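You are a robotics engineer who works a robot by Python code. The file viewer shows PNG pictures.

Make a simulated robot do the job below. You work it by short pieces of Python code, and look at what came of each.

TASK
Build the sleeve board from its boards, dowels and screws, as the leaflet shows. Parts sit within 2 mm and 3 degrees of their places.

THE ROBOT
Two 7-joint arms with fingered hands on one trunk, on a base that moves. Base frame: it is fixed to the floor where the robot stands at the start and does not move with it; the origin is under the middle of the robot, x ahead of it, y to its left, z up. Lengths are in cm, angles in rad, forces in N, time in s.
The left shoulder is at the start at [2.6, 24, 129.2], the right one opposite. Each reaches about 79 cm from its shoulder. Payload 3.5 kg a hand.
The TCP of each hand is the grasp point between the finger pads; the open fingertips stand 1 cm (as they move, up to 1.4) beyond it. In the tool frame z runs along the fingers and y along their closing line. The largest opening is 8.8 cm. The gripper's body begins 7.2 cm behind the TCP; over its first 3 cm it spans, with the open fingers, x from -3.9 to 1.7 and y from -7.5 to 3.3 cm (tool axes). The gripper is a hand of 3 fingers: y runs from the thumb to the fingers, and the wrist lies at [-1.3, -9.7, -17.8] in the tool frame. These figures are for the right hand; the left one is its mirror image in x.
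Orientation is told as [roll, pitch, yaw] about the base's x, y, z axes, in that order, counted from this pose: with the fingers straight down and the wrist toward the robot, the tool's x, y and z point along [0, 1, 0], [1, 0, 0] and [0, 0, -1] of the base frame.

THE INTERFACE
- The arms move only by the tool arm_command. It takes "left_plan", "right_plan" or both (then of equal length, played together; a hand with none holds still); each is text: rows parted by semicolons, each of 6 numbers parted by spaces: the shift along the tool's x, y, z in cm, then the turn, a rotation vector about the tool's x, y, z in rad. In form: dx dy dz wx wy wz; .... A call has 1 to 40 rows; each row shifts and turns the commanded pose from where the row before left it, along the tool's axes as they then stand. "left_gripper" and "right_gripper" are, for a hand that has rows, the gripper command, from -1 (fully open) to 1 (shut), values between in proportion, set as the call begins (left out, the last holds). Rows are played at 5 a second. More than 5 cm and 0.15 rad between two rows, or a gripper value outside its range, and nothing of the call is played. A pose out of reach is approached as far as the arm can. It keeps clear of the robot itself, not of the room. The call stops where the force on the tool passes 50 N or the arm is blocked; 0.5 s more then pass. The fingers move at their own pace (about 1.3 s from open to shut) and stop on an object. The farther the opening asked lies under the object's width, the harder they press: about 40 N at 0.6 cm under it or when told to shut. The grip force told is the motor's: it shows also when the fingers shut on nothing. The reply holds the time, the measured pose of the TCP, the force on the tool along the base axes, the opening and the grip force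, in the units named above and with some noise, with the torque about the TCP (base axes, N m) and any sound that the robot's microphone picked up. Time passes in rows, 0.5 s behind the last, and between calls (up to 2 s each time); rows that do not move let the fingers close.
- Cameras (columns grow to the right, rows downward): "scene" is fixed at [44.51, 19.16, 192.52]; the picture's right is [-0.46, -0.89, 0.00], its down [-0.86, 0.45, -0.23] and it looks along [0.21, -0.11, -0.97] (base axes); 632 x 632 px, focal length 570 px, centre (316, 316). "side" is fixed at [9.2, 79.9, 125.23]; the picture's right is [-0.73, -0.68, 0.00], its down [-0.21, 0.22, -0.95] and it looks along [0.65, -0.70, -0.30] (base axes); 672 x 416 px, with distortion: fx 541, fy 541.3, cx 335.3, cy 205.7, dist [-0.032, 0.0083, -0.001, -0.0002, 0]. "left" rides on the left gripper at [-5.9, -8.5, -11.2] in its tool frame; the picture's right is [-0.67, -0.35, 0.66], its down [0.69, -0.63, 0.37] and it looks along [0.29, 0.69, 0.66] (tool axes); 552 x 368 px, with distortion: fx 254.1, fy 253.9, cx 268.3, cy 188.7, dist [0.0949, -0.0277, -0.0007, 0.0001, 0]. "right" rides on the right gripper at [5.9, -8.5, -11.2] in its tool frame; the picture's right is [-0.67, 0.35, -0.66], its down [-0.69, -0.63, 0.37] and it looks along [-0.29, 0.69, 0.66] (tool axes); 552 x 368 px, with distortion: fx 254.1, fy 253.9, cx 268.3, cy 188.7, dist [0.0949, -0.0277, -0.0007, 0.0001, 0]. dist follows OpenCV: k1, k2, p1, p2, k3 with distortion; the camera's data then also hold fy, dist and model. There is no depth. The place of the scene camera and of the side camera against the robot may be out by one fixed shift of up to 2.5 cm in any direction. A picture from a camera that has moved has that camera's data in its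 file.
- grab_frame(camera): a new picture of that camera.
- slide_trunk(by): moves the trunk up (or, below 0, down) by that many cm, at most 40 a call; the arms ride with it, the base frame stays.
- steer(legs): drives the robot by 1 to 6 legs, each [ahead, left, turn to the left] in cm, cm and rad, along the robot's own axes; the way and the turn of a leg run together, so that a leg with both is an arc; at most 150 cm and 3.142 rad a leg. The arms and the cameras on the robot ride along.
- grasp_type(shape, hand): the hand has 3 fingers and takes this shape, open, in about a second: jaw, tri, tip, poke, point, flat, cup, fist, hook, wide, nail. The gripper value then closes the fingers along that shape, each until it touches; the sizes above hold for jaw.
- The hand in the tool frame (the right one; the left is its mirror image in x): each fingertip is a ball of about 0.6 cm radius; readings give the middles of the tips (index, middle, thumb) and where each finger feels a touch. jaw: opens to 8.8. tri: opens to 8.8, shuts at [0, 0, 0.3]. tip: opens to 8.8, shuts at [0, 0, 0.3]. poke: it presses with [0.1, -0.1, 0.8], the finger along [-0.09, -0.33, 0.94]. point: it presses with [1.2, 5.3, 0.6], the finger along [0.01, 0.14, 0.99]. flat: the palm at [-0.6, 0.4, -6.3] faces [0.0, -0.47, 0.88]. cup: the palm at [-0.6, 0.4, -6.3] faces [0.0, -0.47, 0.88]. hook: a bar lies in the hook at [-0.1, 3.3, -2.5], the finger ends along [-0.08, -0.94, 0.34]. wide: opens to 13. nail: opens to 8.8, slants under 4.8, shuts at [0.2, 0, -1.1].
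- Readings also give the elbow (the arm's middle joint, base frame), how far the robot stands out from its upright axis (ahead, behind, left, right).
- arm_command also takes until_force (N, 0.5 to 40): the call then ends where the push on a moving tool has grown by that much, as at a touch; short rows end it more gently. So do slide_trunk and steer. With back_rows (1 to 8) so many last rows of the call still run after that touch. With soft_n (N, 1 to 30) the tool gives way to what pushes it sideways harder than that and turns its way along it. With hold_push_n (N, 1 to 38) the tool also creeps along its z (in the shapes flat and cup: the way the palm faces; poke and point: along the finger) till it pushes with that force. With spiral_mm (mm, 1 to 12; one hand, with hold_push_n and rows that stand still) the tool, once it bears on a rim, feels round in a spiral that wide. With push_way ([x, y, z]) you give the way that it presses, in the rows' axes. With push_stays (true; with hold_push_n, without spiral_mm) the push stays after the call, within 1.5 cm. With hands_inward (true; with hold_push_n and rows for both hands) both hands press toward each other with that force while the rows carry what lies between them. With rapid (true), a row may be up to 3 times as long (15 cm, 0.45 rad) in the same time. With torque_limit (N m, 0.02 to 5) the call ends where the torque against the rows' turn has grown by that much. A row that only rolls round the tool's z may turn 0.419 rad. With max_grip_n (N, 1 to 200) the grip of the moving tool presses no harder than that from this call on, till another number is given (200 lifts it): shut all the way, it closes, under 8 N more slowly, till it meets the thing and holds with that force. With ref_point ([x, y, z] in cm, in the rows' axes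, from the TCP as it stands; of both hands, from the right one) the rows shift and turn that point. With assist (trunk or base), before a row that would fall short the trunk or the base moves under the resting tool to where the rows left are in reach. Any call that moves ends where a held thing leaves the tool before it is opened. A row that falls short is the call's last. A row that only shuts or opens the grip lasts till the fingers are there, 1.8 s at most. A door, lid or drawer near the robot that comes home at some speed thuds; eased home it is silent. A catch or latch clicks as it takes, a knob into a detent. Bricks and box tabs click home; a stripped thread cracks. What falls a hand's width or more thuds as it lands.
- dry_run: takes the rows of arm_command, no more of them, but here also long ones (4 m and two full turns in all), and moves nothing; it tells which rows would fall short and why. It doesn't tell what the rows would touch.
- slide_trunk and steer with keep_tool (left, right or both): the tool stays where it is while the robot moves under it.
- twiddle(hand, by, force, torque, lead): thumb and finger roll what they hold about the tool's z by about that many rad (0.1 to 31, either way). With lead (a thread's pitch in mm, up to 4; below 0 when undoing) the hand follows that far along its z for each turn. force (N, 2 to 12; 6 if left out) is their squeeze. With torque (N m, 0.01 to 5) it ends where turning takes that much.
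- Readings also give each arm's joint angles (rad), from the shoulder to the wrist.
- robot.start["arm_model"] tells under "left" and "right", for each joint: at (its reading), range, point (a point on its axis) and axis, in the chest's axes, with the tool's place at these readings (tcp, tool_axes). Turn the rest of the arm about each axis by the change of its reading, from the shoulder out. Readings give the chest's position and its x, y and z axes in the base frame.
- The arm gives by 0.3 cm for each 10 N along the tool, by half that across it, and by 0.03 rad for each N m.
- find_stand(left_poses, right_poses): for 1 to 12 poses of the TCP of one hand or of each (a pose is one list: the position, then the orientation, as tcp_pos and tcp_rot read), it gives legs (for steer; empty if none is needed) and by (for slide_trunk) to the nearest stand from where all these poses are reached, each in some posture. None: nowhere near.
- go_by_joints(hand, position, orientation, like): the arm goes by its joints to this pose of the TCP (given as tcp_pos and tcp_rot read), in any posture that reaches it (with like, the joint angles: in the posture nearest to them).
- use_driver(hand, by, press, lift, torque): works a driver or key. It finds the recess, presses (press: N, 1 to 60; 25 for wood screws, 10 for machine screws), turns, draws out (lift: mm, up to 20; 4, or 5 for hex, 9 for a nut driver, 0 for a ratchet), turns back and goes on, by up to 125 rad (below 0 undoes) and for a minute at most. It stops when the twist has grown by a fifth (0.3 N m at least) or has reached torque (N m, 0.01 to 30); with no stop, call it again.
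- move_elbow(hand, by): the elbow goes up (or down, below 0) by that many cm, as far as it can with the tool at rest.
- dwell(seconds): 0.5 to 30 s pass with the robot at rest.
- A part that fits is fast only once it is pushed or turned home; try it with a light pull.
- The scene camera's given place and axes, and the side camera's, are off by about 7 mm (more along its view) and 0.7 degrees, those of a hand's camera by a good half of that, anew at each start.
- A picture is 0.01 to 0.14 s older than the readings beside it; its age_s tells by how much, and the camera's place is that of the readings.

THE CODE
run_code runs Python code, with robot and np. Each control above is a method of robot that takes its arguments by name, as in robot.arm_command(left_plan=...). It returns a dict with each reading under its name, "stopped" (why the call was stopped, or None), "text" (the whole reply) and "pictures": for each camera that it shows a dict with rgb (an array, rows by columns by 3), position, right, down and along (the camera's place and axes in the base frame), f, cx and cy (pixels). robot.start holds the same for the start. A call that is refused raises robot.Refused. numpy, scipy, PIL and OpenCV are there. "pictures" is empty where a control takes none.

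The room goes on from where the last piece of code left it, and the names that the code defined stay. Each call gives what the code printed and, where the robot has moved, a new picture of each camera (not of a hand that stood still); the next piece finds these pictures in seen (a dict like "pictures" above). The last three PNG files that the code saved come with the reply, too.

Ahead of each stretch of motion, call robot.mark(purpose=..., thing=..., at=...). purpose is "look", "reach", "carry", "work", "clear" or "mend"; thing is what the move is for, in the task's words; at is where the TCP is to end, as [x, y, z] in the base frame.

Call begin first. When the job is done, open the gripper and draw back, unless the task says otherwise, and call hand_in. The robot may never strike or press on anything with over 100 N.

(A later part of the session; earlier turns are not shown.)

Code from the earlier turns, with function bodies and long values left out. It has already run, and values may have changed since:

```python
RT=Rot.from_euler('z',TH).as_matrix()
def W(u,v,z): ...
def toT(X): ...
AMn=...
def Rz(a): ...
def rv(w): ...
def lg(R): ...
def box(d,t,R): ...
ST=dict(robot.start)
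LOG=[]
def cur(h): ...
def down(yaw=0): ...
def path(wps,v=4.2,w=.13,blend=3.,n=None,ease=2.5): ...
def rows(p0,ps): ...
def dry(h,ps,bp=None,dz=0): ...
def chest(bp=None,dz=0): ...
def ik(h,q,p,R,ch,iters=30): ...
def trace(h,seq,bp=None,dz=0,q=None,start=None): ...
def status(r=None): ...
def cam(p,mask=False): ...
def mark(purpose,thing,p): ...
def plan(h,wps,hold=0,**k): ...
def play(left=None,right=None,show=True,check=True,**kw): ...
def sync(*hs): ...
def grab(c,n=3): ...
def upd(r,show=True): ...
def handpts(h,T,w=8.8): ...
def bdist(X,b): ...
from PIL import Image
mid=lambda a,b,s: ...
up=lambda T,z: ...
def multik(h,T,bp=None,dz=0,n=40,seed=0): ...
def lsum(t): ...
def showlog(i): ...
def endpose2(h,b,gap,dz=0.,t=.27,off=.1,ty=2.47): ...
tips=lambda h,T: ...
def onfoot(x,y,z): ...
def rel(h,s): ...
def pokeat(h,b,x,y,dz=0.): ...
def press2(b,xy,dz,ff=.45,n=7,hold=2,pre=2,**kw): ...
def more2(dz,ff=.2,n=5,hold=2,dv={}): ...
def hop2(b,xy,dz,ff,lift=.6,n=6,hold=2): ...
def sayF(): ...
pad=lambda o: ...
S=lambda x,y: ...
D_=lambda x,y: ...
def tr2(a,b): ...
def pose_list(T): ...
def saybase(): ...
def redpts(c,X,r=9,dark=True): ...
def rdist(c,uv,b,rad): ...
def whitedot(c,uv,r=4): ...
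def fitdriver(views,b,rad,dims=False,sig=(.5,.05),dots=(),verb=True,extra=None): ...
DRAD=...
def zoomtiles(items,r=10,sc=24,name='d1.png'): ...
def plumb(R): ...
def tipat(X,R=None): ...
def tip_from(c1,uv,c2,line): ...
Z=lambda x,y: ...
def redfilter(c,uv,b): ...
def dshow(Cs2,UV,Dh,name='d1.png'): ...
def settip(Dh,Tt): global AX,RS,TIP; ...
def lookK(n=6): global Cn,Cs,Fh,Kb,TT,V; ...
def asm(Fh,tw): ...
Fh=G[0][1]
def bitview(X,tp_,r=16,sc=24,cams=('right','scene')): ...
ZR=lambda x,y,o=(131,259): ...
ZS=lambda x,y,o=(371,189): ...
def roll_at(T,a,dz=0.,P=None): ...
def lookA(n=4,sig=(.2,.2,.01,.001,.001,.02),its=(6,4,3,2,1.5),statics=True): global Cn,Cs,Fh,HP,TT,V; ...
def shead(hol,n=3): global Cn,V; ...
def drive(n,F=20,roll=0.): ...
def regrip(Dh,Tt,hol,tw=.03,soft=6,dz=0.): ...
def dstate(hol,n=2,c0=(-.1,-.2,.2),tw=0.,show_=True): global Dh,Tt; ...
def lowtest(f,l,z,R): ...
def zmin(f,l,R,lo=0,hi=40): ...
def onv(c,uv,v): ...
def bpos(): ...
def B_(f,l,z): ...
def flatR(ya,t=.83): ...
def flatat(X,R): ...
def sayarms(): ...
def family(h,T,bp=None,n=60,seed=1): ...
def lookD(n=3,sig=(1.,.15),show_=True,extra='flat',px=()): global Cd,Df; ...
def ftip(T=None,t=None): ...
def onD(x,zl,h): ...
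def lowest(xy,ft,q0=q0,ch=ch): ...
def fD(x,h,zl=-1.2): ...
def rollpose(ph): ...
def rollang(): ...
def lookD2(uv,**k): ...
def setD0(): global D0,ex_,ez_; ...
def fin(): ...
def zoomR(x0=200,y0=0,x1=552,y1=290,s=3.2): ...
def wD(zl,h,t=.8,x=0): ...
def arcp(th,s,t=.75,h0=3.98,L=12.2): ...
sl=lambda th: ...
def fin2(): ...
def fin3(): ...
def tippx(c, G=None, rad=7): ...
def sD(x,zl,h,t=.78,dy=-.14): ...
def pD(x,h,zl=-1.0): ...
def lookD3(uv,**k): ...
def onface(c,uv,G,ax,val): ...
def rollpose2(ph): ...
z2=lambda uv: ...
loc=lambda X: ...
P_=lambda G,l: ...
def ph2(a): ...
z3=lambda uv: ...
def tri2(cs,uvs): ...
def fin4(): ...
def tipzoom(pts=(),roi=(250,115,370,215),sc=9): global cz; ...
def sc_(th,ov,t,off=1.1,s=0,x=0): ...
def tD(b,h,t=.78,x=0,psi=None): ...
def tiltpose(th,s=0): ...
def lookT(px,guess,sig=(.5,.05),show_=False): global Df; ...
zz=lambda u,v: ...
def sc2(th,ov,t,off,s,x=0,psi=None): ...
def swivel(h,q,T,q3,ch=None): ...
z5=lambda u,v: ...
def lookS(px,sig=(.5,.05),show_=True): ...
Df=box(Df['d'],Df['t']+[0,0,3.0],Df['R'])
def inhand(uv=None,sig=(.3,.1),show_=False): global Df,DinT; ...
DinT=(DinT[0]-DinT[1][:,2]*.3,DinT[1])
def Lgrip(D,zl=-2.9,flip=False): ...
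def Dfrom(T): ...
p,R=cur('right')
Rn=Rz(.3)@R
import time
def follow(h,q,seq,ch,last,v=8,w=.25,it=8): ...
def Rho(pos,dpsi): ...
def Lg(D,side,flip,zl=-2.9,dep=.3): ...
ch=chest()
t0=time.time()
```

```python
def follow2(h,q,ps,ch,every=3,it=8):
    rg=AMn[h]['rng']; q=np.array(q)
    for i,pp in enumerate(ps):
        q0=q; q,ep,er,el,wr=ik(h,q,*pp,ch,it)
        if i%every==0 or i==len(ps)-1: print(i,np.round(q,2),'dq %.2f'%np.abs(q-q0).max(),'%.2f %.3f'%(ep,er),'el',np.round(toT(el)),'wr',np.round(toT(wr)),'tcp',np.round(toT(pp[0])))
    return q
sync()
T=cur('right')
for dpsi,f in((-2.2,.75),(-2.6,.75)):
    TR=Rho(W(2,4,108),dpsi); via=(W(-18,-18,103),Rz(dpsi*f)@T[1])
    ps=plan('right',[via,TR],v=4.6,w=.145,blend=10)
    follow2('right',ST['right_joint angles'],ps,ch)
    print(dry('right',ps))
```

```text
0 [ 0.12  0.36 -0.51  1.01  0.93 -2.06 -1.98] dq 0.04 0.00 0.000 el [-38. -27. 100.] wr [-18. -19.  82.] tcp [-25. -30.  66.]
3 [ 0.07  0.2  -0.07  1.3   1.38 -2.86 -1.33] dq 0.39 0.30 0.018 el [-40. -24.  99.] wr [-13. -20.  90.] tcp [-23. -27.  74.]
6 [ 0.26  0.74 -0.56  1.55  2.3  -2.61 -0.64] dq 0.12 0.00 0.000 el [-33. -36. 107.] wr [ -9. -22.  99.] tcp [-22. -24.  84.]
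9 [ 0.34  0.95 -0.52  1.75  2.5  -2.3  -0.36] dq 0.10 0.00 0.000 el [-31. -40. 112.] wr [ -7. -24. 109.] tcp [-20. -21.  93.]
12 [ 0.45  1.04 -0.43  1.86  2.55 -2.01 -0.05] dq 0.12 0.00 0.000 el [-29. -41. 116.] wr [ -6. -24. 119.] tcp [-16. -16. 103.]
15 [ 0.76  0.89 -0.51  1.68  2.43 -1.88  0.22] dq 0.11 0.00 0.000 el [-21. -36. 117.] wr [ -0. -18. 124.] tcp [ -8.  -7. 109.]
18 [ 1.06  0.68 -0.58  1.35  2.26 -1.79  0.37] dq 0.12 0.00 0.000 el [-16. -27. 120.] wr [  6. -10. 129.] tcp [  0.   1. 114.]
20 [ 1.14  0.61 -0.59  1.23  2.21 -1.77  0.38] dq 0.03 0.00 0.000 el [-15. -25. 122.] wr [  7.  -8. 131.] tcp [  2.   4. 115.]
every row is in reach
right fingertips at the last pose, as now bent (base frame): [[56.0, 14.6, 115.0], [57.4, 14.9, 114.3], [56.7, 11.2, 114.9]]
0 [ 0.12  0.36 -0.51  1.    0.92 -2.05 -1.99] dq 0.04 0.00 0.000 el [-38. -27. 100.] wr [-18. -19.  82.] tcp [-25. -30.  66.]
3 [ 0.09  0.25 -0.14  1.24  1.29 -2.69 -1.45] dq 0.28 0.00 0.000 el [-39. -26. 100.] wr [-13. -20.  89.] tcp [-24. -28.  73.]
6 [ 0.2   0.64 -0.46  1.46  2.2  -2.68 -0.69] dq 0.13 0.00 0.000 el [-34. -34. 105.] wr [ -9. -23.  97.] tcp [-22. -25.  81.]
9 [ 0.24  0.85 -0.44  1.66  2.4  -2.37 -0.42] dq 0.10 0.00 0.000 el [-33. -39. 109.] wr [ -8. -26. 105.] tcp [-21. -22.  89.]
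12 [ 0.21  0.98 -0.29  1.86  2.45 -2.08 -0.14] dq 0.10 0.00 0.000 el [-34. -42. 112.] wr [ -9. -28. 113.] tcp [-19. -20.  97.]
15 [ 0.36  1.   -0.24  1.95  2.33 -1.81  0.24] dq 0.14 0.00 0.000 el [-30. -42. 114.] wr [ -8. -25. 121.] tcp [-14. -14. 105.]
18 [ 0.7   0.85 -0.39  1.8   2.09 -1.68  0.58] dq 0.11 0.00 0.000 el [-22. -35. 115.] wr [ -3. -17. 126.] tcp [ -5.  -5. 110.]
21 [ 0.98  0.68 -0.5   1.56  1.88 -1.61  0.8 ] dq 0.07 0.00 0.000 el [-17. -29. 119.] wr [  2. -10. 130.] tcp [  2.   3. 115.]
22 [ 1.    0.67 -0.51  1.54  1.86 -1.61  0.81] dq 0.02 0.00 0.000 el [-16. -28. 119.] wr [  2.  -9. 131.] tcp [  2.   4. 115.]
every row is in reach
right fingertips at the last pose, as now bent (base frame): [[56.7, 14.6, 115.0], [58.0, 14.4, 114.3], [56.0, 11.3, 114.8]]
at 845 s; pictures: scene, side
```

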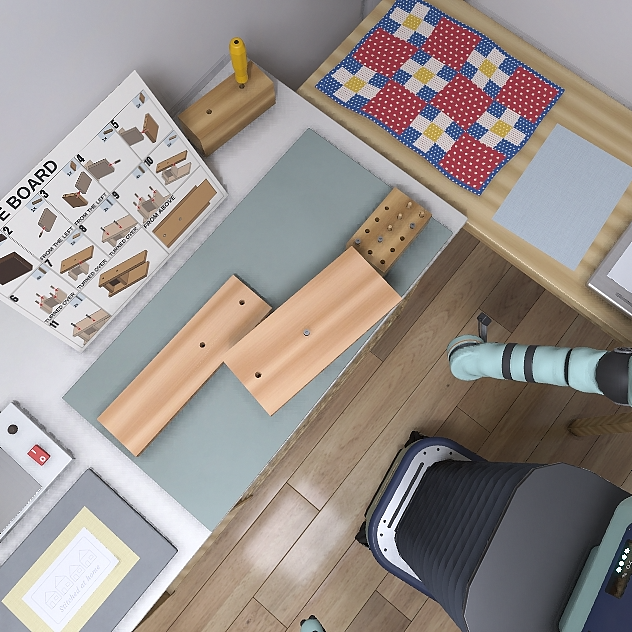

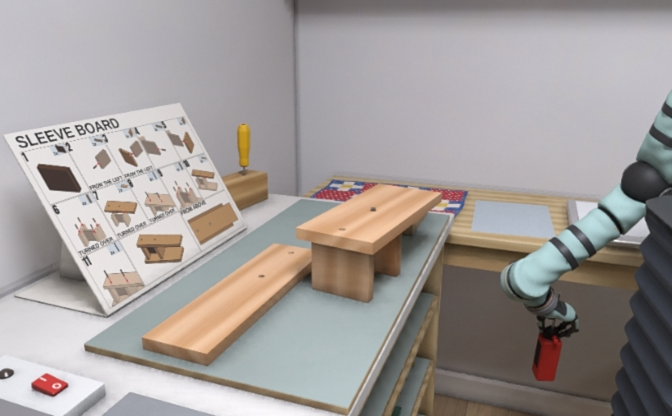

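```python
dpsi=-2.6
TR=Rho(W(2,4,108),dpsi); D1=Dfrom(TR); print(toT(D1['t']),np.round(RT.T@D1['R'],2))
TL0=cur('left'); print(toT(TL0[0]),np.round(RT.T@TL0[1],2))
for flip in(False,True):
    G=Lg(D1,2,flip); pre=(G[0]-G[1][:,2]*9,G[1])
    print('flip',flip,'rot from now',lg(G[1]@TL0[1].T)@RT)
    multik('left',G)
    a=lg(G[1]@TL0[1].T)
    via=(W(-20,28,100),rv(a*.7)@TL0[1])
    ps=plan('left',[via,pre,G],v=4.6,w=.145,blend=6)
    q=follow2('left',ST['left_joint angles'],ps,ch,every=4)
    for sg in(1,-1):
        print(' roll',sg)
        ps2=[(G[0]+[0,0,4*min(1,i/8)],G[1]@Rz(sg*np.pi*i/24)) for i in range(1,25)]
        follow2('left',q,ps2,ch,every=6)
```

```text
[  2.   4. 108.] [[-0.68  0.73 -0.09]
 [ 0.72  0.69  0.05]
 [ 0.1  -0.03 -0.99]]
[-28.51   39.776  69.88 ] [[ 0.26  0.92 -0.29]
 [ 0.97 -0.24  0.07]
 [-0.   -0.3  -0.95]]
flip False rot from now [-1.428 -0.607  1.063]
   [ 0.74  0.31 -1.01  1.77  2.28  1.21 -0.69] elbow [-31.  35. 108.] wrist [-17.  10. 112.]
   [ 0.28 -0.21 -0.49  1.75 -0.32 -0.74  2.12] elbow [-41.  22. 101.] wrist [-17.  10. 112.]
   [ 1.19  0.46 -1.51  1.78  0.08 -1.51 -2.54] elbow [-23.  37. 119.] wrist [-17.  10. 112.]
0 [-0.05  0.81 -0.67  1.58  0.83 -0.81  0.35] dq 0.02 0.00 0.000 el [-55.  49. 107.] wr [-32.  42.  90.] tcp [-28.  40.  71.]
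4 [-0.19  0.93 -0.47  1.91  1.04 -0.69  0.55] dq 0.08 0.00 0.000 el [-58.  51. 110.] wr [-33.  43.  98.] tcp [-25.  35.  82.]
8 [-0.35  0.82 -0.22  2.19  1.04 -0.62  0.88] dq 0.10 0.00 0.000 el [-63.  48. 109.] wr [-35.  41. 105.] tcp [-22.  30.  94.]
12 [-0.23  0.23 -0.22  2.33  0.68 -0.88  1.3 ] dq 0.17 0.00 0.000 el [-58.  34.  99.] wr [-31.  30. 110.] tcp [-14.  21. 105.]
16 [-0.02 -0.37 -0.34  2.03  0.1  -0.75  1.43] dq 0.15 0.00 0.000 el [-49.  17. 101.] wr [-22.  16. 112.] tcp [ -3.  10. 111.]
19 [ 0.19 -0.4  -0.35  1.74 -0.23 -0.63  1.73] dq 0.07 0.24 0.006 el [-44.  16. 102.] wr [-17.  10. 112.] tcp [  2.   4. 111.]
 roll 1
0 [ 0.2  -0.34 -0.38  1.73 -0.3  -0.54  1.72] dq 0.09 0.00 0.000 el [-43.  18. 101.] wr [-17.  11. 111.] tcp [  2.   4. 111.]
6 [ 0.31 -0.15 -0.39  1.62 -0.77  0.06  1.48] dq 0.11 0.00 0.000 el [-40.  24. 101.] wr [-14.  14. 108.] tcp [  2.   4. 114.]
12 [ 0.47 -0.02 -0.32  1.44 -1.01  0.67  0.92] dq 0.09 0.00 0.000 el [-36.  28. 103.] wr [ -9.  19. 107.] tcp [  2.   4. 115.]
18 [ 0.69  0.2  -0.42  1.33 -1.19  1.01  0.45] dq 0.07 0.00 0.000 el [-31.  33. 107.] wr [ -4.  23. 112.] tcp [  2.   4. 115.]
23 [ 0.86  0.36 -0.58  1.37 -1.4   1.1   0.2 ] dq 0.05 0.00 0.000 el [-27.  37. 112.] wr [ -3.  24. 118.] tcp [  2.   4. 115.]
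 roll -1
0 [ 0.21 -0.4  -0.36  1.77 -0.18 -0.79  1.87] dq 0.16 0.47 0.012 el [-43.  16. 102.] wr [-17.  10. 113.] tcp [  2.   4. 111.]
6 [ 0.51 -0.4  -0.23  1.83  0.37 -1.67  2.72] dq 0.14 0.23 0.005 el [-36.  17. 105.] wr [-14.  12. 123.] tcp [  2.   4. 114.]
12 [ 0.93 -0.4   0.53  1.79  0.76 -2.46  3.  ] dq 0.28 18.45 0.431 el [-28.  18. 112.] wr [ -9.  29. 130.] tcp [  2.   4. 115.]
18 [ 2.17 -0.4   2.57  1.53 -0.01 -2.2   2.87] dq 0.13 7.35 0.124 el [-26.  10. 137.] wr [ -4.  26. 127.] tcp [  2.   4. 115.]
23 [ 2.13 -0.24  2.57  1.4  -0.02 -2.37  3.  ] dq 0.06 11.28 0.627 el [-24.  14. 138.] wr [ -2.  30. 129.] tcp [  2.   4. 115.]
flip True rot from now [ 0.119 -1.81  -1.835]
   [ 1.02  0.54 -1.03  1.31 -0.71  0.85 -0.14] elbow [-26.  41. 117.] wrist [ -3.  24. 114.]
   [ 1.57  0.58 -1.97  1.31  0.61  0.99 -1.02] elbow [-21.  38. 130.] wrist [ -3.  24. 114.]
   [ 0.79  0.29 -0.53  1.3   2.31 -1.17 -2.42] elbow [-29.  36. 110.] wrist [ -3.  24. 114.]
   [ 0.74  0.19 -0.38  1.29 -1.7   1.31  0.08] elbow [-29.  33. 108.] wrist [ -3.  24. 114.]
   [ 1.54  0.59 -1.91  1.31 -2.09 -0.96  2.67] elbow [-22.  39. 130.] wrist [ -3.  24. 114.]
0 [-0.05  0.81 -0.67  1.58  0.8  -0.8   0.33] dq 0.01 0.00 0.000 el [-55.  49. 107.] wr [-32.  42.  90.] tcp [-28.  40.  70.]
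4 [-0.16  0.97 -0.65  1.91  0.59 -0.54  0.11] dq 0.08 0.00 0.000 el [-58.  52. 110.] wr [-35.  41.  96.] tcp [-26.  36.  79.]
8 [-0.14  1.18 -0.7   2.1   0.42 -0.14 -0.18] dq 0.11 0.00 0.000 el [-57.  55. 115.] wr [-36.  41. 101.] tcp [-23.  33.  88.]
12 [ 0.08  1.37 -0.85  2.17  0.2   0.28 -0.38] dq 0.10 0.00 0.000 el [-53.  57. 121.] wr [-33.  42. 106.] tcp [-21.  29.  98.]
16 [ 0.69  1.18 -1.14  2.02 -0.11  0.46 -0.31] dq 0.16 0.00 0.000 el [-40.  55. 120.] wr [-21.  37. 111.] tcp [-12.  19. 106.]
20 [ 1.11  0.72 -1.26  1.47 -0.32  0.75 -0.35] dq 0.17 0.00 0.000 el [-26.  45. 120.] wr [ -5.  26. 114.] tcp [ -0.   7. 111.]
22 [ 1.15  0.6  -1.27  1.31 -0.33  0.79 -0.36] dq 0.04 0.00 0.000 el [-25.  41. 120.] wr [ -3.  24. 114.] tcp [  2.   4. 111.]
 roll 1
0 [ 1.2   0.62 -1.31  1.35 -0.38  0.75 -0.36] dq 0.05 0.00 0.000 el [-24.  42. 122.] wr [ -3.  23. 115.] tcp [  2.   4. 111.]
6 [ 1.64  0.72 -1.68  1.59 -0.69  0.39 -0.2 ] dq 0.09 0.00 0.000 el [-23.  41. 134.] wr [ -6.  20. 125.] tcp [  2.   4. 114.]
12 [ 2.32  0.32 -2.47  1.77 -0.58 -0.31  0.11] dq 0.13 0.00 0.000 el [-26.  24. 149.] wr [-11.  15. 126.] tcp [  2.   4. 115.]
18 [ 2.47 -0.04 -2.57  1.86  0.41 -0.84 -0.76] dq 0.16 1.87 0.039 el [-29.  14. 148.] wr [-16.  10. 122.] tcp [  2.   4. 115.]
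23 [ 2.3  -0.09 -2.57  1.82  0.77 -1.48 -1.22] dq 0.13 0.24 0.006 el [-26.  14. 143.] wr [-17.  10. 116.] tcp [  2.   4. 115.]
 roll -1
0 [ 1.12  0.58 -1.23  1.3  -0.28  0.82 -0.33] dq 0.06 0.00 0.000 el [-25.  41. 119.] wr [ -3.  24. 113.] tcp [  2.   4. 111.]
6 [ 0.9   0.49 -1.02  1.35  0.11  0.76 -0.11] dq 0.07 0.00 0.000 el [-28.  40. 113.] wr [ -6.  22. 109.] tcp [  2.   4. 114.]
12 [ 0.6   0.27 -0.74  1.51  0.54  0.44  0.01] dq 0.07 0.00 0.000 el [-33.  35. 105.] wr [-11.  17. 107.] tcp [  2.   4. 115.]
18 [ 0.2  -0.4  -0.24  1.69  0.76 -0.24  0.04] dq 0.14 0.61 0.017 el [-43.  17. 102.] wr [-16.  13. 110.] tcp [  2.   4. 115.]
23 [ 0.24 -0.4  -0.35  1.81 -0.18 -0.78  1.74] dq 0.27 1.07 0.029 el [-42.  16. 102.] wr [-17.  11. 115.] tcp [  2.   4. 115.]
at 845 s; pictures: none, as the robot has not moved
```

```python
dpsi=-2.75
sync(); T=cur('right'); TL0=cur('left')
TR=Rho(W(3,8,108),dpsi); D1=Dfrom(TR)
PR=plan('right',[(W(-23,-26,80),Rz(dpsi*.42)@T[1]),(W(-17,-16,104),Rz(dpsi*.78)@T[1]),TR],v=4.8,w=.147,blend=8,ease=2)
G=Lg(D1,2,False,zl=-3.3,dep=.1); pre=(G[0]-G[1][:,2]*10,G[1]); a=lg(G[1]@TL0[1].T)
PL=plan('left',[(W(-22,34,101),rv(a*.7)@TL0[1]),pre,G],v=4.6,w=.145,blend=6,n=len(PR)+3)
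print(len(PR),len(PL))
follow2('right',ST['right_joint angles'],PR,ch); q=follow2('left',ST['left_joint angles'],PL,ch)
PRx=PR+[PR[-1]]*3
for i in range(16,len(PL)):
    Di=Dfrom(PRx[i]); X,r_=handpts('left',PL[i],8.8); XR,rR=handpts('right',PRx[i],2.5)
    print(i,'left-driver %.1f'%(bdist(X,Di)-r_).min(),'hands %.1f'%(np.linalg.norm(X[:,None]-XR[None],axis=2)-r_[:,None]-rR[None]).min(),'driver',np.round(toT(Di['t'])))
print(robot.dry_run(left_plan=rows(cur('left'),PL),right_plan=rows(cur('right'),PRx))['text'])
print(np.abs([np.linalg.norm(PR[i+1][0]-PR[i][0]) for i in range(len(PR)-1)]).max())
```

```text
24 27
0 [ 0.13  0.35 -0.51  0.99  0.92 -2.05 -1.99] dq 0.03 0.00 0.000 el [-38. -27. 100.] wr [-18. -20.  81.] tcp [-25. -30.  66.]
3 [ 0.11  0.3  -0.21  1.14  1.22 -2.47 -1.57] dq 0.17 0.00 0.000 el [-38. -27. 100.] wr [-13. -22.  86.] tcp [-24. -29.  71.]
6 [ 0.11  0.38 -0.12  1.29  1.9  -2.86 -0.84] dq 0.29 0.00 0.000 el [-38. -29. 101.] wr [-11. -25.  92.] tcp [-24. -27.  76.]
9 [ 0.1   0.64 -0.23  1.5   2.23 -2.54 -0.5 ] dq 0.11 0.00 0.000 el [-37. -36. 104.] wr [-10. -28.  99.] tcp [-22. -25.  83.]
12 [ 0.1   0.8  -0.16  1.79  2.35 -2.23 -0.13] dq 0.13 0.00 0.000 el [-37. -39. 108.] wr [-10. -29. 109.] tcp [-20. -21.  93.]
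15 [ 0.19  0.88 -0.08  2.02  2.28 -1.93  0.31] dq 0.16 0.00 0.000 el [-34. -41. 110.] wr [-11. -27. 119.] tcp [-16. -15. 103.]
18 [ 0.54  0.77 -0.25  1.94  2.01 -1.78  0.7 ] dq 0.12 0.00 0.000 el [-25. -35. 112.] wr [ -6. -18. 125.] tcp [ -8.  -6. 109.]
21 [ 0.89  0.58 -0.4   1.66  1.72 -1.71  0.96] dq 0.11 0.00 0.000 el [-18. -27. 115.] wr [ -1.  -8. 129.] tcp [  0.   4. 113.]
23 [ 1.    0.5  -0.43  1.53  1.63 -1.68  1.02] dq 0.04 0.00 0.000 el [-16. -24. 117.] wr [  1.  -5. 131.] tcp [  3.   8. 115.]
0 [-0.05  0.81 -0.67  1.57  0.83 -0.8   0.34] dq 0.02 0.00 0.000 el [-55.  49. 107.] wr [-32.  42.  90.] tcp [-28.  40.  70.]
3 [-0.11  0.95 -0.58  1.76  1.05 -0.73  0.39] dq 0.08 0.00 0.000 el [-56.  51. 110.] wr [-33.  44.  95.] tcp [-27.  39.  77.]
6 [-0.2   1.07 -0.47  1.92  1.27 -0.59  0.43] dq 0.07 0.00 0.000 el [-58.  53. 113.] wr [-34.  46. 100.] tcp [-26.  37.  84.]
9 [-0.3   1.16 -0.34  2.05  1.47 -0.43  0.47] dq 0.06 0.00 0.000 el [-60.  54. 116.] wr [-35.  47. 104.] tcp [-24.  36.  91.]
12 [-0.39  1.16 -0.2   2.18  1.51 -0.3   0.63] dq 0.10 0.00 0.000 el [-62.  54. 117.] wr [-36.  46. 108.] tcp [-22.  34.  99.]
15 [-0.25  0.82 -0.14  2.27  1.1  -0.56  1.19] dq 0.14 0.00 0.000 el [-60.  49. 108.] wr [-32.  41. 110.] tcp [-17.  29. 104.]
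18 [-0.05  0.45 -0.19  2.24  0.84 -0.8   1.46] dq 0.12 0.00 0.000 el [-53.  41. 101.] wr [-27.  34. 111.] tcp [-10.  23. 108.]
21 [ 0.12  0.11 -0.24  2.11  0.57 -0.86  1.56] dq 0.11 0.00 0.000 el [-47.  31.  99.] wr [-22.  27. 113.] tcp [ -4.  17. 111.]
24 [ 0.26 -0.13 -0.28  1.86  0.32 -0.75  1.57] dq 0.09 0.00 0.000 el [-42.  24. 100.] wr [-16.  19. 112.] tcp [  2.  10. 112.]
26 [ 0.31 -0.17 -0.29  1.77  0.25 -0.71  1.59] dq 0.02 0.00 0.000 el [-41.  23. 101.] wr [-15.  17. 112.] tcp [  3.   8. 111.]
16 left-driver 33.9 hands 34.3 driver [-14. -12.  99.]
17 left-driver 28.6 hands 29.2 driver [-11.  -9. 100.]
18 left-driver 23.5 hands 24.2 driver [ -8.  -5. 102.]
19 left-driver 18.5 hands 19.4 driver [ -6.  -2. 103.]
20 left-driver 14.1 hands 15.1 driver [ -3.   1. 105.]
21 left-driver 10.2 hands 11.5 driver [  0.   5. 106.]
22 left-driver 6.5 hands 8.2 driver [  2.   7. 108.]
23 left-driver 3.8 hands 5.2 driver [  3.   8. 108.]
24 left-driver 2.3 hands 3.5 driver [  3.   8. 108.]
25 left-driver 2.0 hands 3.1 driver [  3.   8. 108.]
26 left-driver 1.9 hands 3.0 driver [  3.   8. 108.]
every row is in reach
left fingertips at the last pose, as now bent (base frame): [[56.1, 16.9, 111.5], [52.4, 19.0, 111.0], [53.0, 18.7, 112.2]]
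right fingertips at the last pose, as now bent (base frame): [[56.1, 18.6, 114.9], [57.4, 18.2, 114.3], [54.9, 15.5, 114.8]]
4.617044569235163
at 845 s; pictures: scene, side
```

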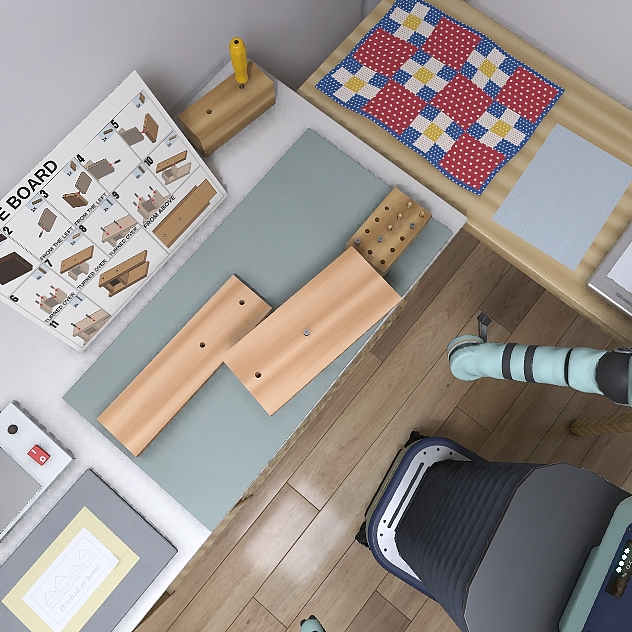

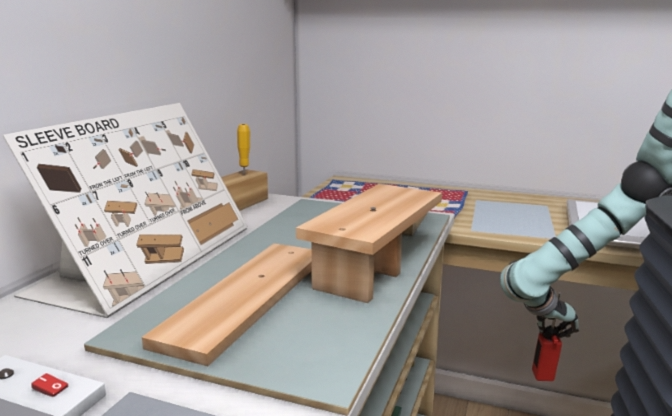

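```python
mark('mend','electric driver: hand it to the left hand to turn it bit down',PL[-1][0])
upd(robot.grasp_type(shape='jaw',hand='left'),False)
r=play(left=PL,right=PR,check=False,show=False,left_gripper=-1)
okk=not r.get('stopped') and ST['right_grip_width']>1.2 and np.linalg.norm(cur('left')[0]-G[0])<1 and np.linalg.norm(cur('right')[0]-TR[0])<1
print(ST['clock'],ST['right_fingertips'],okk)
if okk: r=play(left=[G]*5,check=False,show=False,left_gripper=1,max_grip_n=200)
status(r); sayarms(); print(ST['clock'],ST['left_fingertips'],ST['right_fingertips'])
```

```text
852.0 [[0.58, 1.33, 0.26], [-0.73, 1.81, 0.29], [-0.04, -1.84, 0.12]] True
L [  3.249   7.692 111.17 ] dcmd [ 0.024 -0.166 -0.121] [ 0.002 -0.002 -0.002] F [-5.  -4.9  0.4] M [ 0.08 -0.04  0.  ] w 2.27 40.2
R [  2.948   7.548 115.03 ] dcmd [-0.364 -0.063  0.077] [-0.    -0.001 -0.   ] F [ 5.9  3.6 -3. ] M [ 0.09 -0.15 -0.01] w 2.25 17.1
  > left_touch: [[-0.54, 2.2, 0.55], [0.82, 2.23, 0.46], [-0.03, -2.04, 0.19]]
  > right_touch: [[0.5, 1.17, 0.29], [-0.69, 1.73, 0.47], [-0.1, -1.26, 0.19]]
  > left joints allow a turn about the tool's z of: [5.236, -0.873]
  > stops so far: 1, the hardest at 77 N
left [ 0.41  0.1  -0.52  1.79  0.03 -0.73  2.14] elbow [-38.  31. 102.]
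right [ 1.    0.54 -0.47  1.57  1.64 -1.64  1.04] elbow [-16. -24. 117.]
chest [-51.872   3.918 128.85 ] pitch 0.027 [-36.3, 9.2] [58.8, 26.2, 31.1, 41.1]
855.1 [[-0.53, 2.57, 0.61], [0.82, 2.59, 0.34], [-0.01, -2.37, 0.22]] [[0.66, 1.47, 0.27], [-0.88, 1.95, 0.3], [0.03, -1.65, 0.22]]
at 855 s; pictures: scene, right, left, side
```

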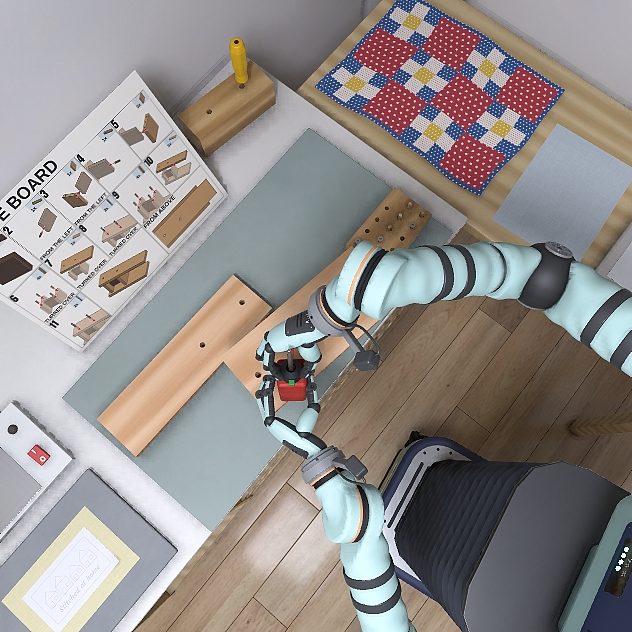

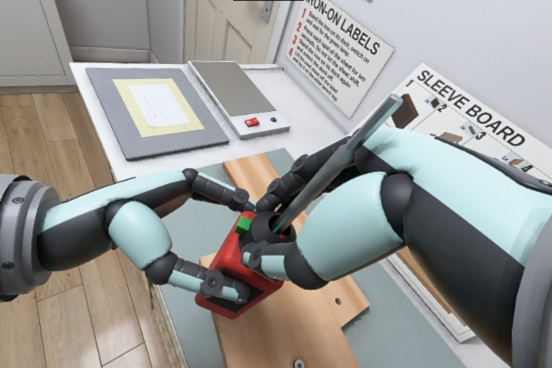

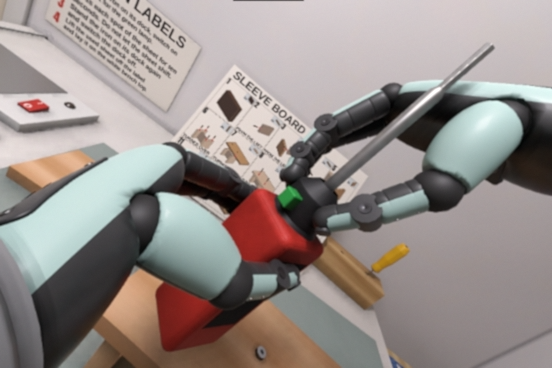

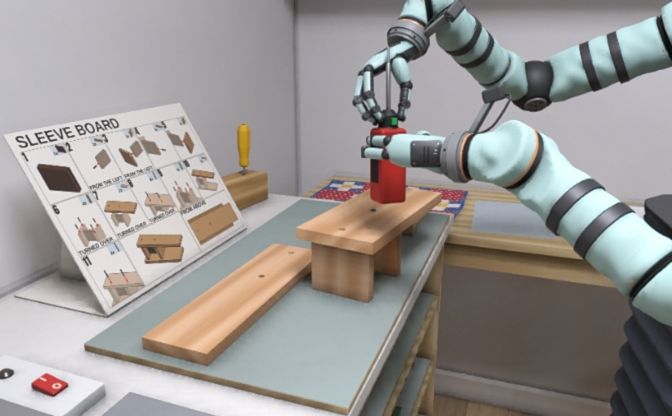

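```python
Df=Dfrom(cur('right'))
vs=[dict(cam(grab(k,3)),sig=(.15,.003) if k in('left','right') else (.08,.001)) for k in('left','right','side','scene')]
Df,_,Cd,UV=fitdriver(vs,Df,DRAD,sig=(.5,.08))
TL=cur('left'); print('left tips on driver',np.round((tips('left',TL)-Df['t'])@Df['R'],2).tolist())
dshow(Cd,UV,Df)
```

```text
driver [  3.075   8.082 107.9  ] [-1.266 -2.781 -0.099] [ 4.114  4.103 10.767] 0.58
   92 med 0.173 [ 0.12   0.113  0.061  0.    -0.001  0.001]
   125 med 0.013 [ 0.199  0.106 -0.001  0.    -0.001 -0.   ]
   79 med 0.021 [-0.012 -0.013 -0.005  0.     0.    -0.   ]
   40 med 0.043 [-0.068 -0.019 -0.    -0.     0.001 -0.   ]
left tips on driver [[-0.96, 2.46, -3.72], [-0.69, 2.45, -2.37], [-0.02, -2.42, -3.41]]
at 855 s; pictures: none, as the robot has not moved
```

View d1.png

```text
The path d1.png is not an absolute path, it should start with `/`. Maybe you meant /d1.png?
```

```python
print(type(LOG),len(LOG),type(LOG[-1]))
e=LOG[-1]
print(list(e.keys()) if isinstance(e,dict) else e)
for i,e in enumerate(LOG):
    if isinstance(e,dict) and e.get('right_shape')=='jaw' and e.get('right_gripper_force',0)>25 and e.get('clock',0)>500:
        print(i,e['clock'],np.round(toT(np.array(e['right_tcp_pos'])),2),np.round(e['right_tcp_rot'],2),'F',np.round(np.array(e['right_contact_force'])@RT,1),'M',np.round(np.array(e['right_ft_torque'])@RT,2),e['right_fingertips'],'LF',np.round(np.array(e['left_contact_force'])@RT,0))
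```

```text
<class 'list'> 318 <class 'dict'>
['stopped', 'text', 'clock', 'left_tcp_pos', 'left_tcp_rot', 'left_contact_force', 'left_mean force', 'left_ft_torque', 'left_grip_width', 'left_gripper_force', 'left_shape', 'left_fingertips', 'left_touch', 'left_joint angles', 'left_elbow', 'right_tcp_pos', 'right_tcp_rot', 'right_contact_force', 'right_mean force', 'right_ft_torque', 'right_grip_width', 'right_gripper_force', 'right_shape', 'right_fingertips', 'right_touch', 'right_joint angles', 'right_elbow', "left joints allow a turn about the tool's z of", 'trunk travel left (down, up)', 'robot x, y, heading', 'stands out', 'chest position', 'chest axes', 'stops so far']
233 557.7 [ 51.62 -23.68 104.03] [0.01 0.01 0.25] F [-1.1  0.2 -0.2] M [ 0.06 -0.02  0.01] [[0.46, 2.25, 0.28], [-0.91, 2.16, 0.29], [0.14, -2.6, 0.28]] LF [-0. -0. -1.]
234 561.0 [ 28.94 -22.16 116.19] [0.  0.  0.3] F [ 0.4 -0.2 -3.2] M [0.02 0.03 0.02] [[0.42, 2.11, 0.27], [-0.94, 2.23, 0.39], [-0.2, -2.59, 0.34]] LF [ 0. -0.  0.]
235 566.3 [ 29.01 -22.45 116.15] [ 0.   -0.01  0.29] F [ 0.2 -0.1 -3.8] M [-0.02 -0.04 -0.03] [[0.55, 2.02, 0.3], [-0.98, 2.06, 0.43], [-0.12, -2.53, 0.38]] LF [ 1.  1. -0.]
236 569.3 [ 12.2  -29.6  111.09] [-0.   -0.01  0.85] F [-0.6 -0.8 -2.5] M [-0.01  0.    0.01] [[0.55, 2.02, 0.3], [-0.98, 2.06, 0.43], [-0.12, -2.53, 0.38]] LF [-1.  1. -0.]
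237 570.8 [ 12.01 -29.45 111.17] [-0.05 -0.02  0.85] F [ 0.8  0.1 -3.6] M [ 0.02  0.   -0.02] [[0.55, 2.02, 0.3], [-0.98, 2.06, 0.43], [-0.12, -2.53, 0.38]] LF [-0. -1.  1.]
238 627.8 [ 10.87 -28.45 113.11] [-0.11 -0.03  0.86] F [ 0.4 -0.6 -3.7] M [-0.02 -0.01  0.  ] [[0.25, 2.0, 0.25], [-1.08, 1.91, 0.33], [0.58, -2.61, 0.27]] LF [-0.  0.  0.]
239 629.5 [ 12.14 -29.63 110.51] [-0.04 -0.    0.86] F [ 0.4  0.1 -2.5] M [ 0.01  0.01 -0.01] [[0.25, 2.0, 0.25], [-1.08, 1.91, 0.33], [0.58, -2.61, 0.27]] LF [-1.  0. -0.]
240 631.8 [ 11.9  -29.38 110.11] [-0.04 -0.    0.86] F [ 0.8  0.2 -0.3] M [ 0.01 -0.01  0.01] [[0.25, 2.0, 0.25], [-1.08, 1.91, 0.33], [0.58, -2.61, 0.27]] LF [ 1. -0.  1.]
241 634.9 [ 11.85 -29.22 109.7 ] [-0.04 -0.01  0.85] F [-0.4 -0.6  0.6] M [ 0.02 -0.01  0.03] [[0.25, 2.0, 0.25], [-0.99, 1.92, 0.31], [0.66, -2.74, 0.25]] LF [1. 1. 1.]
242 636.6 [ 11.89 -29.36 112.38] [-0.04 -0.01  0.85] F [-0.3 -0.4 -3.5] M [-0.   -0.03  0.  ] [[0.25, 2.0, 0.25], [-0.99, 1.92, 0.31], [0.66, -2.74, 0.25]] LF [ 0.  0. -0.]
243 641.1 [  8.38  -0.36 121.5 ] [-0.04 -0.    0.85] F [ 0.8  0.5 -3.8] M [ 0.01 -0.    0.02] [[0.25, 2.0, 0.25], [-0.99, 1.92, 0.31], [0.66, -2.67, 0.33]] LF [-1. -1. 16.]
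244 644.3 [  8.47  -0.07 118.04] [-0.04 -0.    0.85] F [-0.8  0.7 -2.1] M [-0.02 -0.01  0.  ] [[0.25, 2.0, 0.25], [-0.99, 1.92, 0.31], [0.66, -2.67, 0.33]] LF [ 0. -1.  1.]
245 645.8 [  8.31   0.02 118.05] [-0.04 -0.    0.85] F [ 0.4  0.4 -3.3] M [0.03 0.01 0.  ] [[0.25, 2.0, 0.25], [-0.99, 1.92, 0.31], [0.66, -2.67, 0.33]] LF [-0.  3. 18.]
246 647.8 [  8.5    0.03 117.19] [-0.04 -0.01  0.87] F [0.6 0.4 5.6] M [0.02 0.06 0.47] [[0.57, 1.96, 0.32], [-0.99, 2.27, 0.31], [-0.09, -2.69, 0.2]] LF [-0.  2. 16.]
247 651.3 [  8.41  -0.15 116.49] [-0.03 -0.01  0.87] F [-0.1  0.2  8.6] M [0.02 0.09 0.65] [[0.53, 1.98, 0.26], [-1.03, 2.19, 0.32], [0.16, -2.71, 0.21]] LF [ 0.  2. 16.]
248 655.5 [  8.45  -0.01 115.34] [-0.03 -0.01  0.88] F [ 0.9  1.  11.8] M [ 0.07 -0.02  1.01] [[0.53, 1.98, 0.26], [-0.87, 2.33, 0.37], [0.78, -2.8, 0.21]] LF [-1.  2. 16.]
249 658.0 [  8.53  -0.07 114.9 ] [-0.04 -0.01  1.08] F [-0.2  0.8  2.4] M [ 0.05 -0.13  0.13] [[0.06, 1.96, 0.25], [-0.85, 1.66, 0.21], [2.18, -2.36, 0.12]] LF [ 3. -0. 16.]
252 662.0 [  7.33  -0.48 114.87] [ 0.   -0.02  0.86] F [0.  0.  0.2] M [ 0.03 -0.02 -0.01] [[0.53, -0.25, 0.07], [-0.92, -0.12, 0.19], [-0.13, 0.31, -0.14]] LF [-1. -1. 29.]
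253 663.6 [  7.64  -0.45 114.78] [ 0.   -0.02  0.86] F [-0.3 -0.6 -0.3] M [-0.01 -0.01  0.  ] [[0.53, -0.25, 0.07], [-0.92, -0.12, 0.19], [-0.13, 0.31, -0.14]] LF [-0.  1.  0.]
254 665.9 [-14.33   7.47 114.83] [-0.   -0.02  0.8 ] F [-0.5 -0.1  0.5] M [ 0.01 -0.02 -0.04] [[0.53, -0.25, 0.07], [-0.92, -0.12, 0.19], [-0.13, 0.31, -0.14]] LF [-0. -0. -1.]
at 855 s; pictures: none, as the robot has not moved
```

```python
for i in (238,245,246,247,248,249,250):
    print(i,'\n'.join(l for l in LOG[i]['text'].split('\n') if not l.startswith(('left_','chest','stands','trunk','robot x','right_joint','right_elbow'))),'\n')
for i in range(243,251): print(i,LOG[i]['left_shape'],toT(np.array(LOG[i]['left_tcp_pos'])),np.array(LOG[i]['left_contact_force'])@RT,LOG[i]['left_fingertips'][0])
```

```text
238 clock: 627.8
right_tcp_pos: [77.34, -13.23, 113.11]
right_tcp_rot: [-0.111, -0.033, 0.855]
right_contact_force: [0.6, -0.4, -3.7]
right_mean force: [-0.01, 0.07, -3.3]
right_ft_torque: [-0.01, -0.02, 0.0]
right_grip_width: 2.42
right_gripper_force: 40.2
right_shape: jaw
right_fingertips: [[0.25, 2.0, 0.25], [-1.08, 1.91, 0.33], [0.58, -2.61, 0.27]]
right_touch: [[0.29, 1.89, 0.28], [-1.01, 1.66, 0.27], [0.5, -2.37, 0.29]]
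turned: 0.0
stopped: nothing hangs on the bit 

245 clock: 645.8
right_tcp_pos: [63.84, 11.97, 118.05]
right_tcp_rot: [-0.035, -0.005, 0.853]
right_contact_force: [0.2, 0.5, -3.3]
right_mean force: [-0.26, 0.3, -2.73]
right_ft_torque: [0.02, 0.02, 0.0]
right_grip_width: 2.43
right_gripper_force: 40.5
right_shape: jaw
right_fingertips: [[0.25, 2.0, 0.25], [-0.99, 1.92, 0.31], [0.66, -2.67, 0.33]]
right_touch: [[0.28, 1.93, 0.26], [-1.02, 1.58, 0.27], [0.52, -2.44, 0.31]]
left joints allow a turn about the tool's z of: [4.712, -1.047] 

246 clock: 647.8
right_tcp_pos: [64.01, 12.05, 117.19]
right_tcp_rot: [-0.036, -0.009, 0.866]
right_contact_force: [0.4, 0.6, 5.6]
right_mean force: [-0.13, 0.4, 10.29]
right_ft_torque: [0.0, 0.06, 0.47]
right_grip_width: 2.54
right_gripper_force: 40.4
right_shape: jaw
right_fingertips: [[0.57, 1.96, 0.32], [-0.99, 2.27, 0.31], [-0.09, -2.69, 0.2]]
right_touch: [[0.48, 1.81, 0.24], [-0.84, 1.96, 0.3], [-0.13, -2.35, 0.19]]
right joints allow a turn about the tool's z of: [1.396, -2.269] 

247 clock: 651.3
right_tcp_pos: [64.0, 11.85, 116.49]
right_tcp_rot: [-0.034, -0.009, 0.874]
right_contact_force: [-0.2, 0.1, 8.6]
right_mean force: [-0.27, 0.3, 11.91]
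right_ft_torque: [-0.02, 0.09, 0.65]
right_grip_width: 2.58
right_gripper_force: 39.7
right_shape: jaw
right_fingertips: [[0.53, 1.98, 0.26], [-1.03, 2.19, 0.32], [0.16, -2.71, 0.21]]
right_touch: [[0.4, 1.85, 0.3], [-0.98, 2.08, 0.34], [0.08, -2.37, 0.17]]
right joints allow a turn about the tool's z of: [1.396, -2.269] 

248 clock: 655.5
right_tcp_pos: [63.98, 12.0, 115.34]
right_tcp_rot: [-0.031, -0.014, 0.879]
right_contact_force: [0.4, 1.3, 11.8]
right_mean force: [0.06, 0.51, 12.88]
right_ft_torque: [0.07, 0.01, 1.01]
right_grip_width: 2.54
right_gripper_force: 40.1
right_shape: jaw
right_fingertips: [[0.53, 1.98, 0.26], [-0.87, 2.33, 0.37], [0.78, -2.8, 0.21]]
right_touch: [[0.37, 1.83, 0.31], [-0.87, 2.02, 0.37], [0.75, -2.62, 0.35]]
right joints allow a turn about the tool's z of: [1.396, -2.269] 

249 clock: 658.0
right_tcp_pos: [64.08, 11.97, 114.9]
right_tcp_rot: [-0.037, -0.008, 1.076]
right_contact_force: [-0.5, 0.7, 2.4]
right_ft_torque: [0.1, -0.1, 0.13]
right_grip_width: 2.44
right_gripper_force: 40.1
right_shape: jaw
right_fingertips: [[0.06, 1.96, 0.25], [-0.85, 1.66, 0.21], [2.18, -2.36, 0.12]]
right_touch: [[0.24, 1.67, 0.12], [-0.89, 1.39, 0.18], [2.08, -2.21, 0.08]]
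right joints allow a turn about the tool's z of: [1.571, -2.094] 

250 clock: 660.1
right_tcp_pos: [63.34, 11.26, 114.79]
right_tcp_rot: [-0.001, -0.018, 0.859]
right_contact_force: [0.3, -0.5, 0.3]
right_ft_torque: [0.02, 0.0, -0.01]
right_grip_width: 1.4
right_gripper_force: 0.0
right_shape: jaw
right_fingertips: [[0.48, 1.24, 0.31], [-0.84, 1.21, 0.42], [0.12, -1.5, 0.3]]
right joints allow a turn about the tool's z of: [1.396, -2.269]
heard: thud
stopped in row 5 (right hand): the held thing left the tool; the commanded pose is now the measured one 

243 poke [ 7.467 11.071 98.79 ] [-1.114 -0.83  16.3  ] [-0.16, 0.07, 0.33]
244 poke [ 7.667 11.236 98.81 ] [ 0.225 -0.748  0.7  ] [-0.33, -0.49, 0.01]
245 poke [ 7.56  11.238 98.62 ] [-0.168  3.44  18.3  ] [-0.17, 0.06, 0.19]
246 poke [ 7.501 11.252 98.7  ] [-0.375  2.441 16.4  ] [-0.23, 0.16, 0.25]
247 poke [ 7.533 11.228 98.67 ] [ 0.046  2.154 16.2  ] [-0.19, 0.02, 0.28]
248 poke [ 7.54  11.268 98.64 ] [-0.741  1.836 16.3  ] [-0.22, 0.21, 0.27]
249 poke [ 7.711 11.109 98.7  ] [ 3.099 -0.122 16.2  ] [-0.24, 0.11, 0.21]
250 poke [ 7.822 11.192 98.82 ] [ 3.845  0.865 16.4  ] [-0.33, -0.12, 0.19]
at 855 s; pictures: none, as the robot has not moved
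```

```python
sync(); TL=cur('left'); TRn=cur('right'); ch=chest()
DinL=(TL[1].T@(Df['t']-TL[0]),TL[1].T@Df['R'])
def DfromL(T): return box(Df['d'],T[0]+T[1]@DinL[0],T[1]@DinL[1])
def dpts(D):
    zs=np.arange(-16.5,-5,1.); X=np.array([P_(D,(0,0,z)) for z in zs]); return X,np.where(zs>-7.5,1.5,.35)
def dclear(h,T,D,w):
    X,r_=handpts(h,T,w); B,rb=dpts(D)
    return min((bdist(X,D)-r_).min(),(np.linalg.norm(X[:,None]-B[None],axis=2)-r_[:,None]-rb[None]).min())
ang=np.radians(-57.); ex=np.array([np.cos(ang),np.sin(ang),0.])
RDf=RT@np.c_[-ex,np.cross([0,0,1],-ex),[0,0,1]]
RL1=RDf@DinL[1].T; pL1=W(3.5,7.5,115)
Rm=TL[1]@Rz(np.pi/2); dR=rv(.5*lg(RL1@(TL[1]@Rz(np.pi)).T))
PL=[TL]*3+plan('left',[((TL[0]+pL1)/2+[0,0,1.5],dR@Rm),(pL1,RL1)],w=.147,blend=2)
D2=DfromL(PL[-1]); print('driver',toT(D2['t']),'tip',toT(P_(D2,(0,0,-16.55))))
Rg=down(ang+np.pi/2); preR=(P_(D2,(0,0,5.4+2.5)),Rg)
wait=(W(*(np.array([3,8,125.])+ex*12)),Rg)
P1=plan('right',[(TRn[0]+RT@ex*5+[0,0,1.5],TRn[1]),wait],v=2.2,blend=3,n=10)
n2=9; P2=path([wait,(mid(wait[0],preR[0])+[0,0,2.5] if False else (wait[0]+preR[0])/2+[0,0,3],Rg),up(preR,1.)],n=n2)
PR=P1+[wait]*(len(PL)-len(P1)-n2+1)+P2
PL=PL+[PL[-1]]*(len(PR)-len(PL)); print(len(PL))
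for i in range(0,len(PL),2):
    Di=DfromL(PL[i]); X,r_=handpts('left',PL[i],4.1); XR,rR=handpts('right',PR[i],8.8)
    print(i,'right-driver %.1f'%dclear('right',PR[i],Di,8.8),'hands %.1f'%(np.linalg.norm(X[:,None]-XR[None],axis=2)-r_[:,None]-rR[None]).min(),'left-foot %.1f'%(bdist(X,Fh)-r_).min(),'left low %.1f'%(X[:,2]-r_).min(),'tip',np.round(toT(P_(Di,(0,0,-16.55)))))
follow2('right',ST['right_joint angles'],PR,ch,6); follow2('left',ST['left_joint angles'],PL,ch,4)
print(robot.dry_run(left_plan=rows(cur('left'),PL),right_plan=rows(cur('right'),PR))['text'])
```

```text
driver [  3.425   7.53  118.297] tip [  3.425   7.53  101.747]
28
0 right-driver 1.1 hands 2.2 left-foot 11.6 left low 107.4 tip [  4.   7. 124.]
2 right-driver 3.2 hands 4.2 left-foot 11.6 left low 107.4 tip [  4.   7. 124.]
4 right-driver 6.0 hands 7.6 left-foot 12.2 left low 106.5 tip [  3.   6. 125.]
6 right-driver 7.1 hands 10.9 left-foot 12.5 left low 104.5 tip [ -0.   4. 124.]
8 right-driver 9.6 hands 13.3 left-foot 12.2 left low 102.7 tip [ -3.   2. 123.]
10 right-driver 11.5 hands 13.1 left-foot 11.1 left low 101.5 tip [ -5.   1. 121.]
12 right-driver 12.4 hands 12.8 left-foot 10.3 left low 100.9 tip [ -7.  -0. 118.]
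14 right-driver 11.7 hands 12.3 left-foot 10.1 left low 101.2 tip [ -7.  -0. 115.]
16 right-driver 10.6 hands 12.4 left-foot 10.3 left low 101.9 tip [ -7.  -0. 111.]
18 right-driver 9.5 hands 12.6 left-foot 8.5 left low 102.8 tip [ -5.   1. 107.]
20 right-driver 7.8 hands 12.0 left-foot 7.6 left low 103.0 tip [ -3.   3. 105.]
22 right-driver 5.9 hands 11.4 left-foot 8.2 left low 104.1 tip [ -1.   4. 103.]
24 right-driver 4.2 hands 10.7 left-foot 10.0 left low 105.8 tip [  2.   7. 102.]
26 right-driver 3.8 hands 9.9 left-foot 10.9 left low 106.7 tip [  3.   8. 102.]
0 [ 1.    0.54 -0.47  1.56  1.65 -1.64  1.03] dq 0.01 0.00 0.000 el [-16. -25. 118.] wr [  1.  -5. 131.] tcp [  3.   7. 115.]
6 [ 1.19  0.69 -0.48  1.47  1.7  -1.84  0.95] dq 0.05 0.00 0.000 el [-14. -27. 125.] wr [  3.  -9. 140.] tcp [  8.  -0. 122.]
12 [ 1.28  0.72 -0.53  1.45  1.68 -1.9   0.93] dq 0.00 0.00 0.000 el [-14. -27. 127.] wr [  2.  -8. 143.] tcp [ 10.  -2. 125.]
18 [ 1.28  0.73 -0.54  1.45  1.68 -1.89  0.93] dq 0.00 0.00 0.000 el [-14. -27. 127.] wr [  2.  -8. 143.] tcp [ 10.  -2. 125.]
24 [ 1.42  0.66 -0.64  1.52  1.74 -1.97  1.19] dq 0.05 0.00 0.000 el [-13. -23. 130.] wr [ -2.  -2. 146.] tcp [  5.   5. 128.]
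27 [ 1.44  0.62 -0.69  1.56  1.72 -1.96  1.27] dq 0.01 0.00 0.000 el [-13. -22. 130.] wr [ -4.   1. 145.] tcp [  3.   8. 127.]
0 [ 0.41  0.1  -0.52  1.78  0.03 -0.72  2.14] dq 0.01 0.00 0.000 el [-38.  31. 102.] wr [-15.  17. 112.] tcp [  3.   8. 111.]
4 [ 0.4   0.11 -0.53  1.76 -0.07 -0.61  2.08] dq 0.08 0.00 0.000 el [-38.  31. 102.] wr [-15.  17. 111.] tcp [  3.   8. 111.]
8 [ 0.37  0.05 -0.44  1.62 -0.65 -0.02  1.83] dq 0.17 0.00 0.000 el [-39.  30. 101.] wr [-13.  18. 107.] tcp [  3.   8. 113.]
12 [ 0.43 -0.04 -0.24  1.42 -0.94  0.62  1.26] dq 0.15 0.00 0.000 el [-37.  27. 102.] wr [ -9.  21. 106.] tcp [  3.   8. 114.]
16 [ 0.58  0.06 -0.23  1.24 -1.04  1.05  0.71] dq 0.13 0.00 0.000 el [-33.  30. 105.] wr [ -5.  24. 107.] tcp [  3.   8. 115.]
20 [ 0.73  0.18 -0.31  1.14 -1.18  1.29  0.26] dq 0.10 0.00 0.000 el [-29.  33. 108.] wr [ -2.  27. 110.] tcp [  3.   8. 115.]
24 [ 0.83  0.3  -0.43  1.18 -1.35  1.36 -0.06] dq 0.06 0.00 0.000 el [-27.  36. 111.] wr [ -0.  27. 115.] tcp [  3.   8. 115.]
27 [ 0.85  0.32 -0.45  1.2  -1.39  1.35 -0.11] dq 0.00 0.00 0.000 el [-27.  37. 112.] wr [ -0.  27. 116.] tcp [  3.   7. 115.]
every row is in reach
left fingertips at the last pose, as now bent (base frame): [[55.7, 14.6, 114.8], [55.4, 14.7, 116.1], [57.6, 19.1, 115.1]]
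right fingertips at the last pose, as now bent (base frame): [[56.7, 18.8, 126.8], [58.1, 18.3, 126.8], [55.5, 15.8, 126.9]]
at 855 s; pictures: scene, side
```

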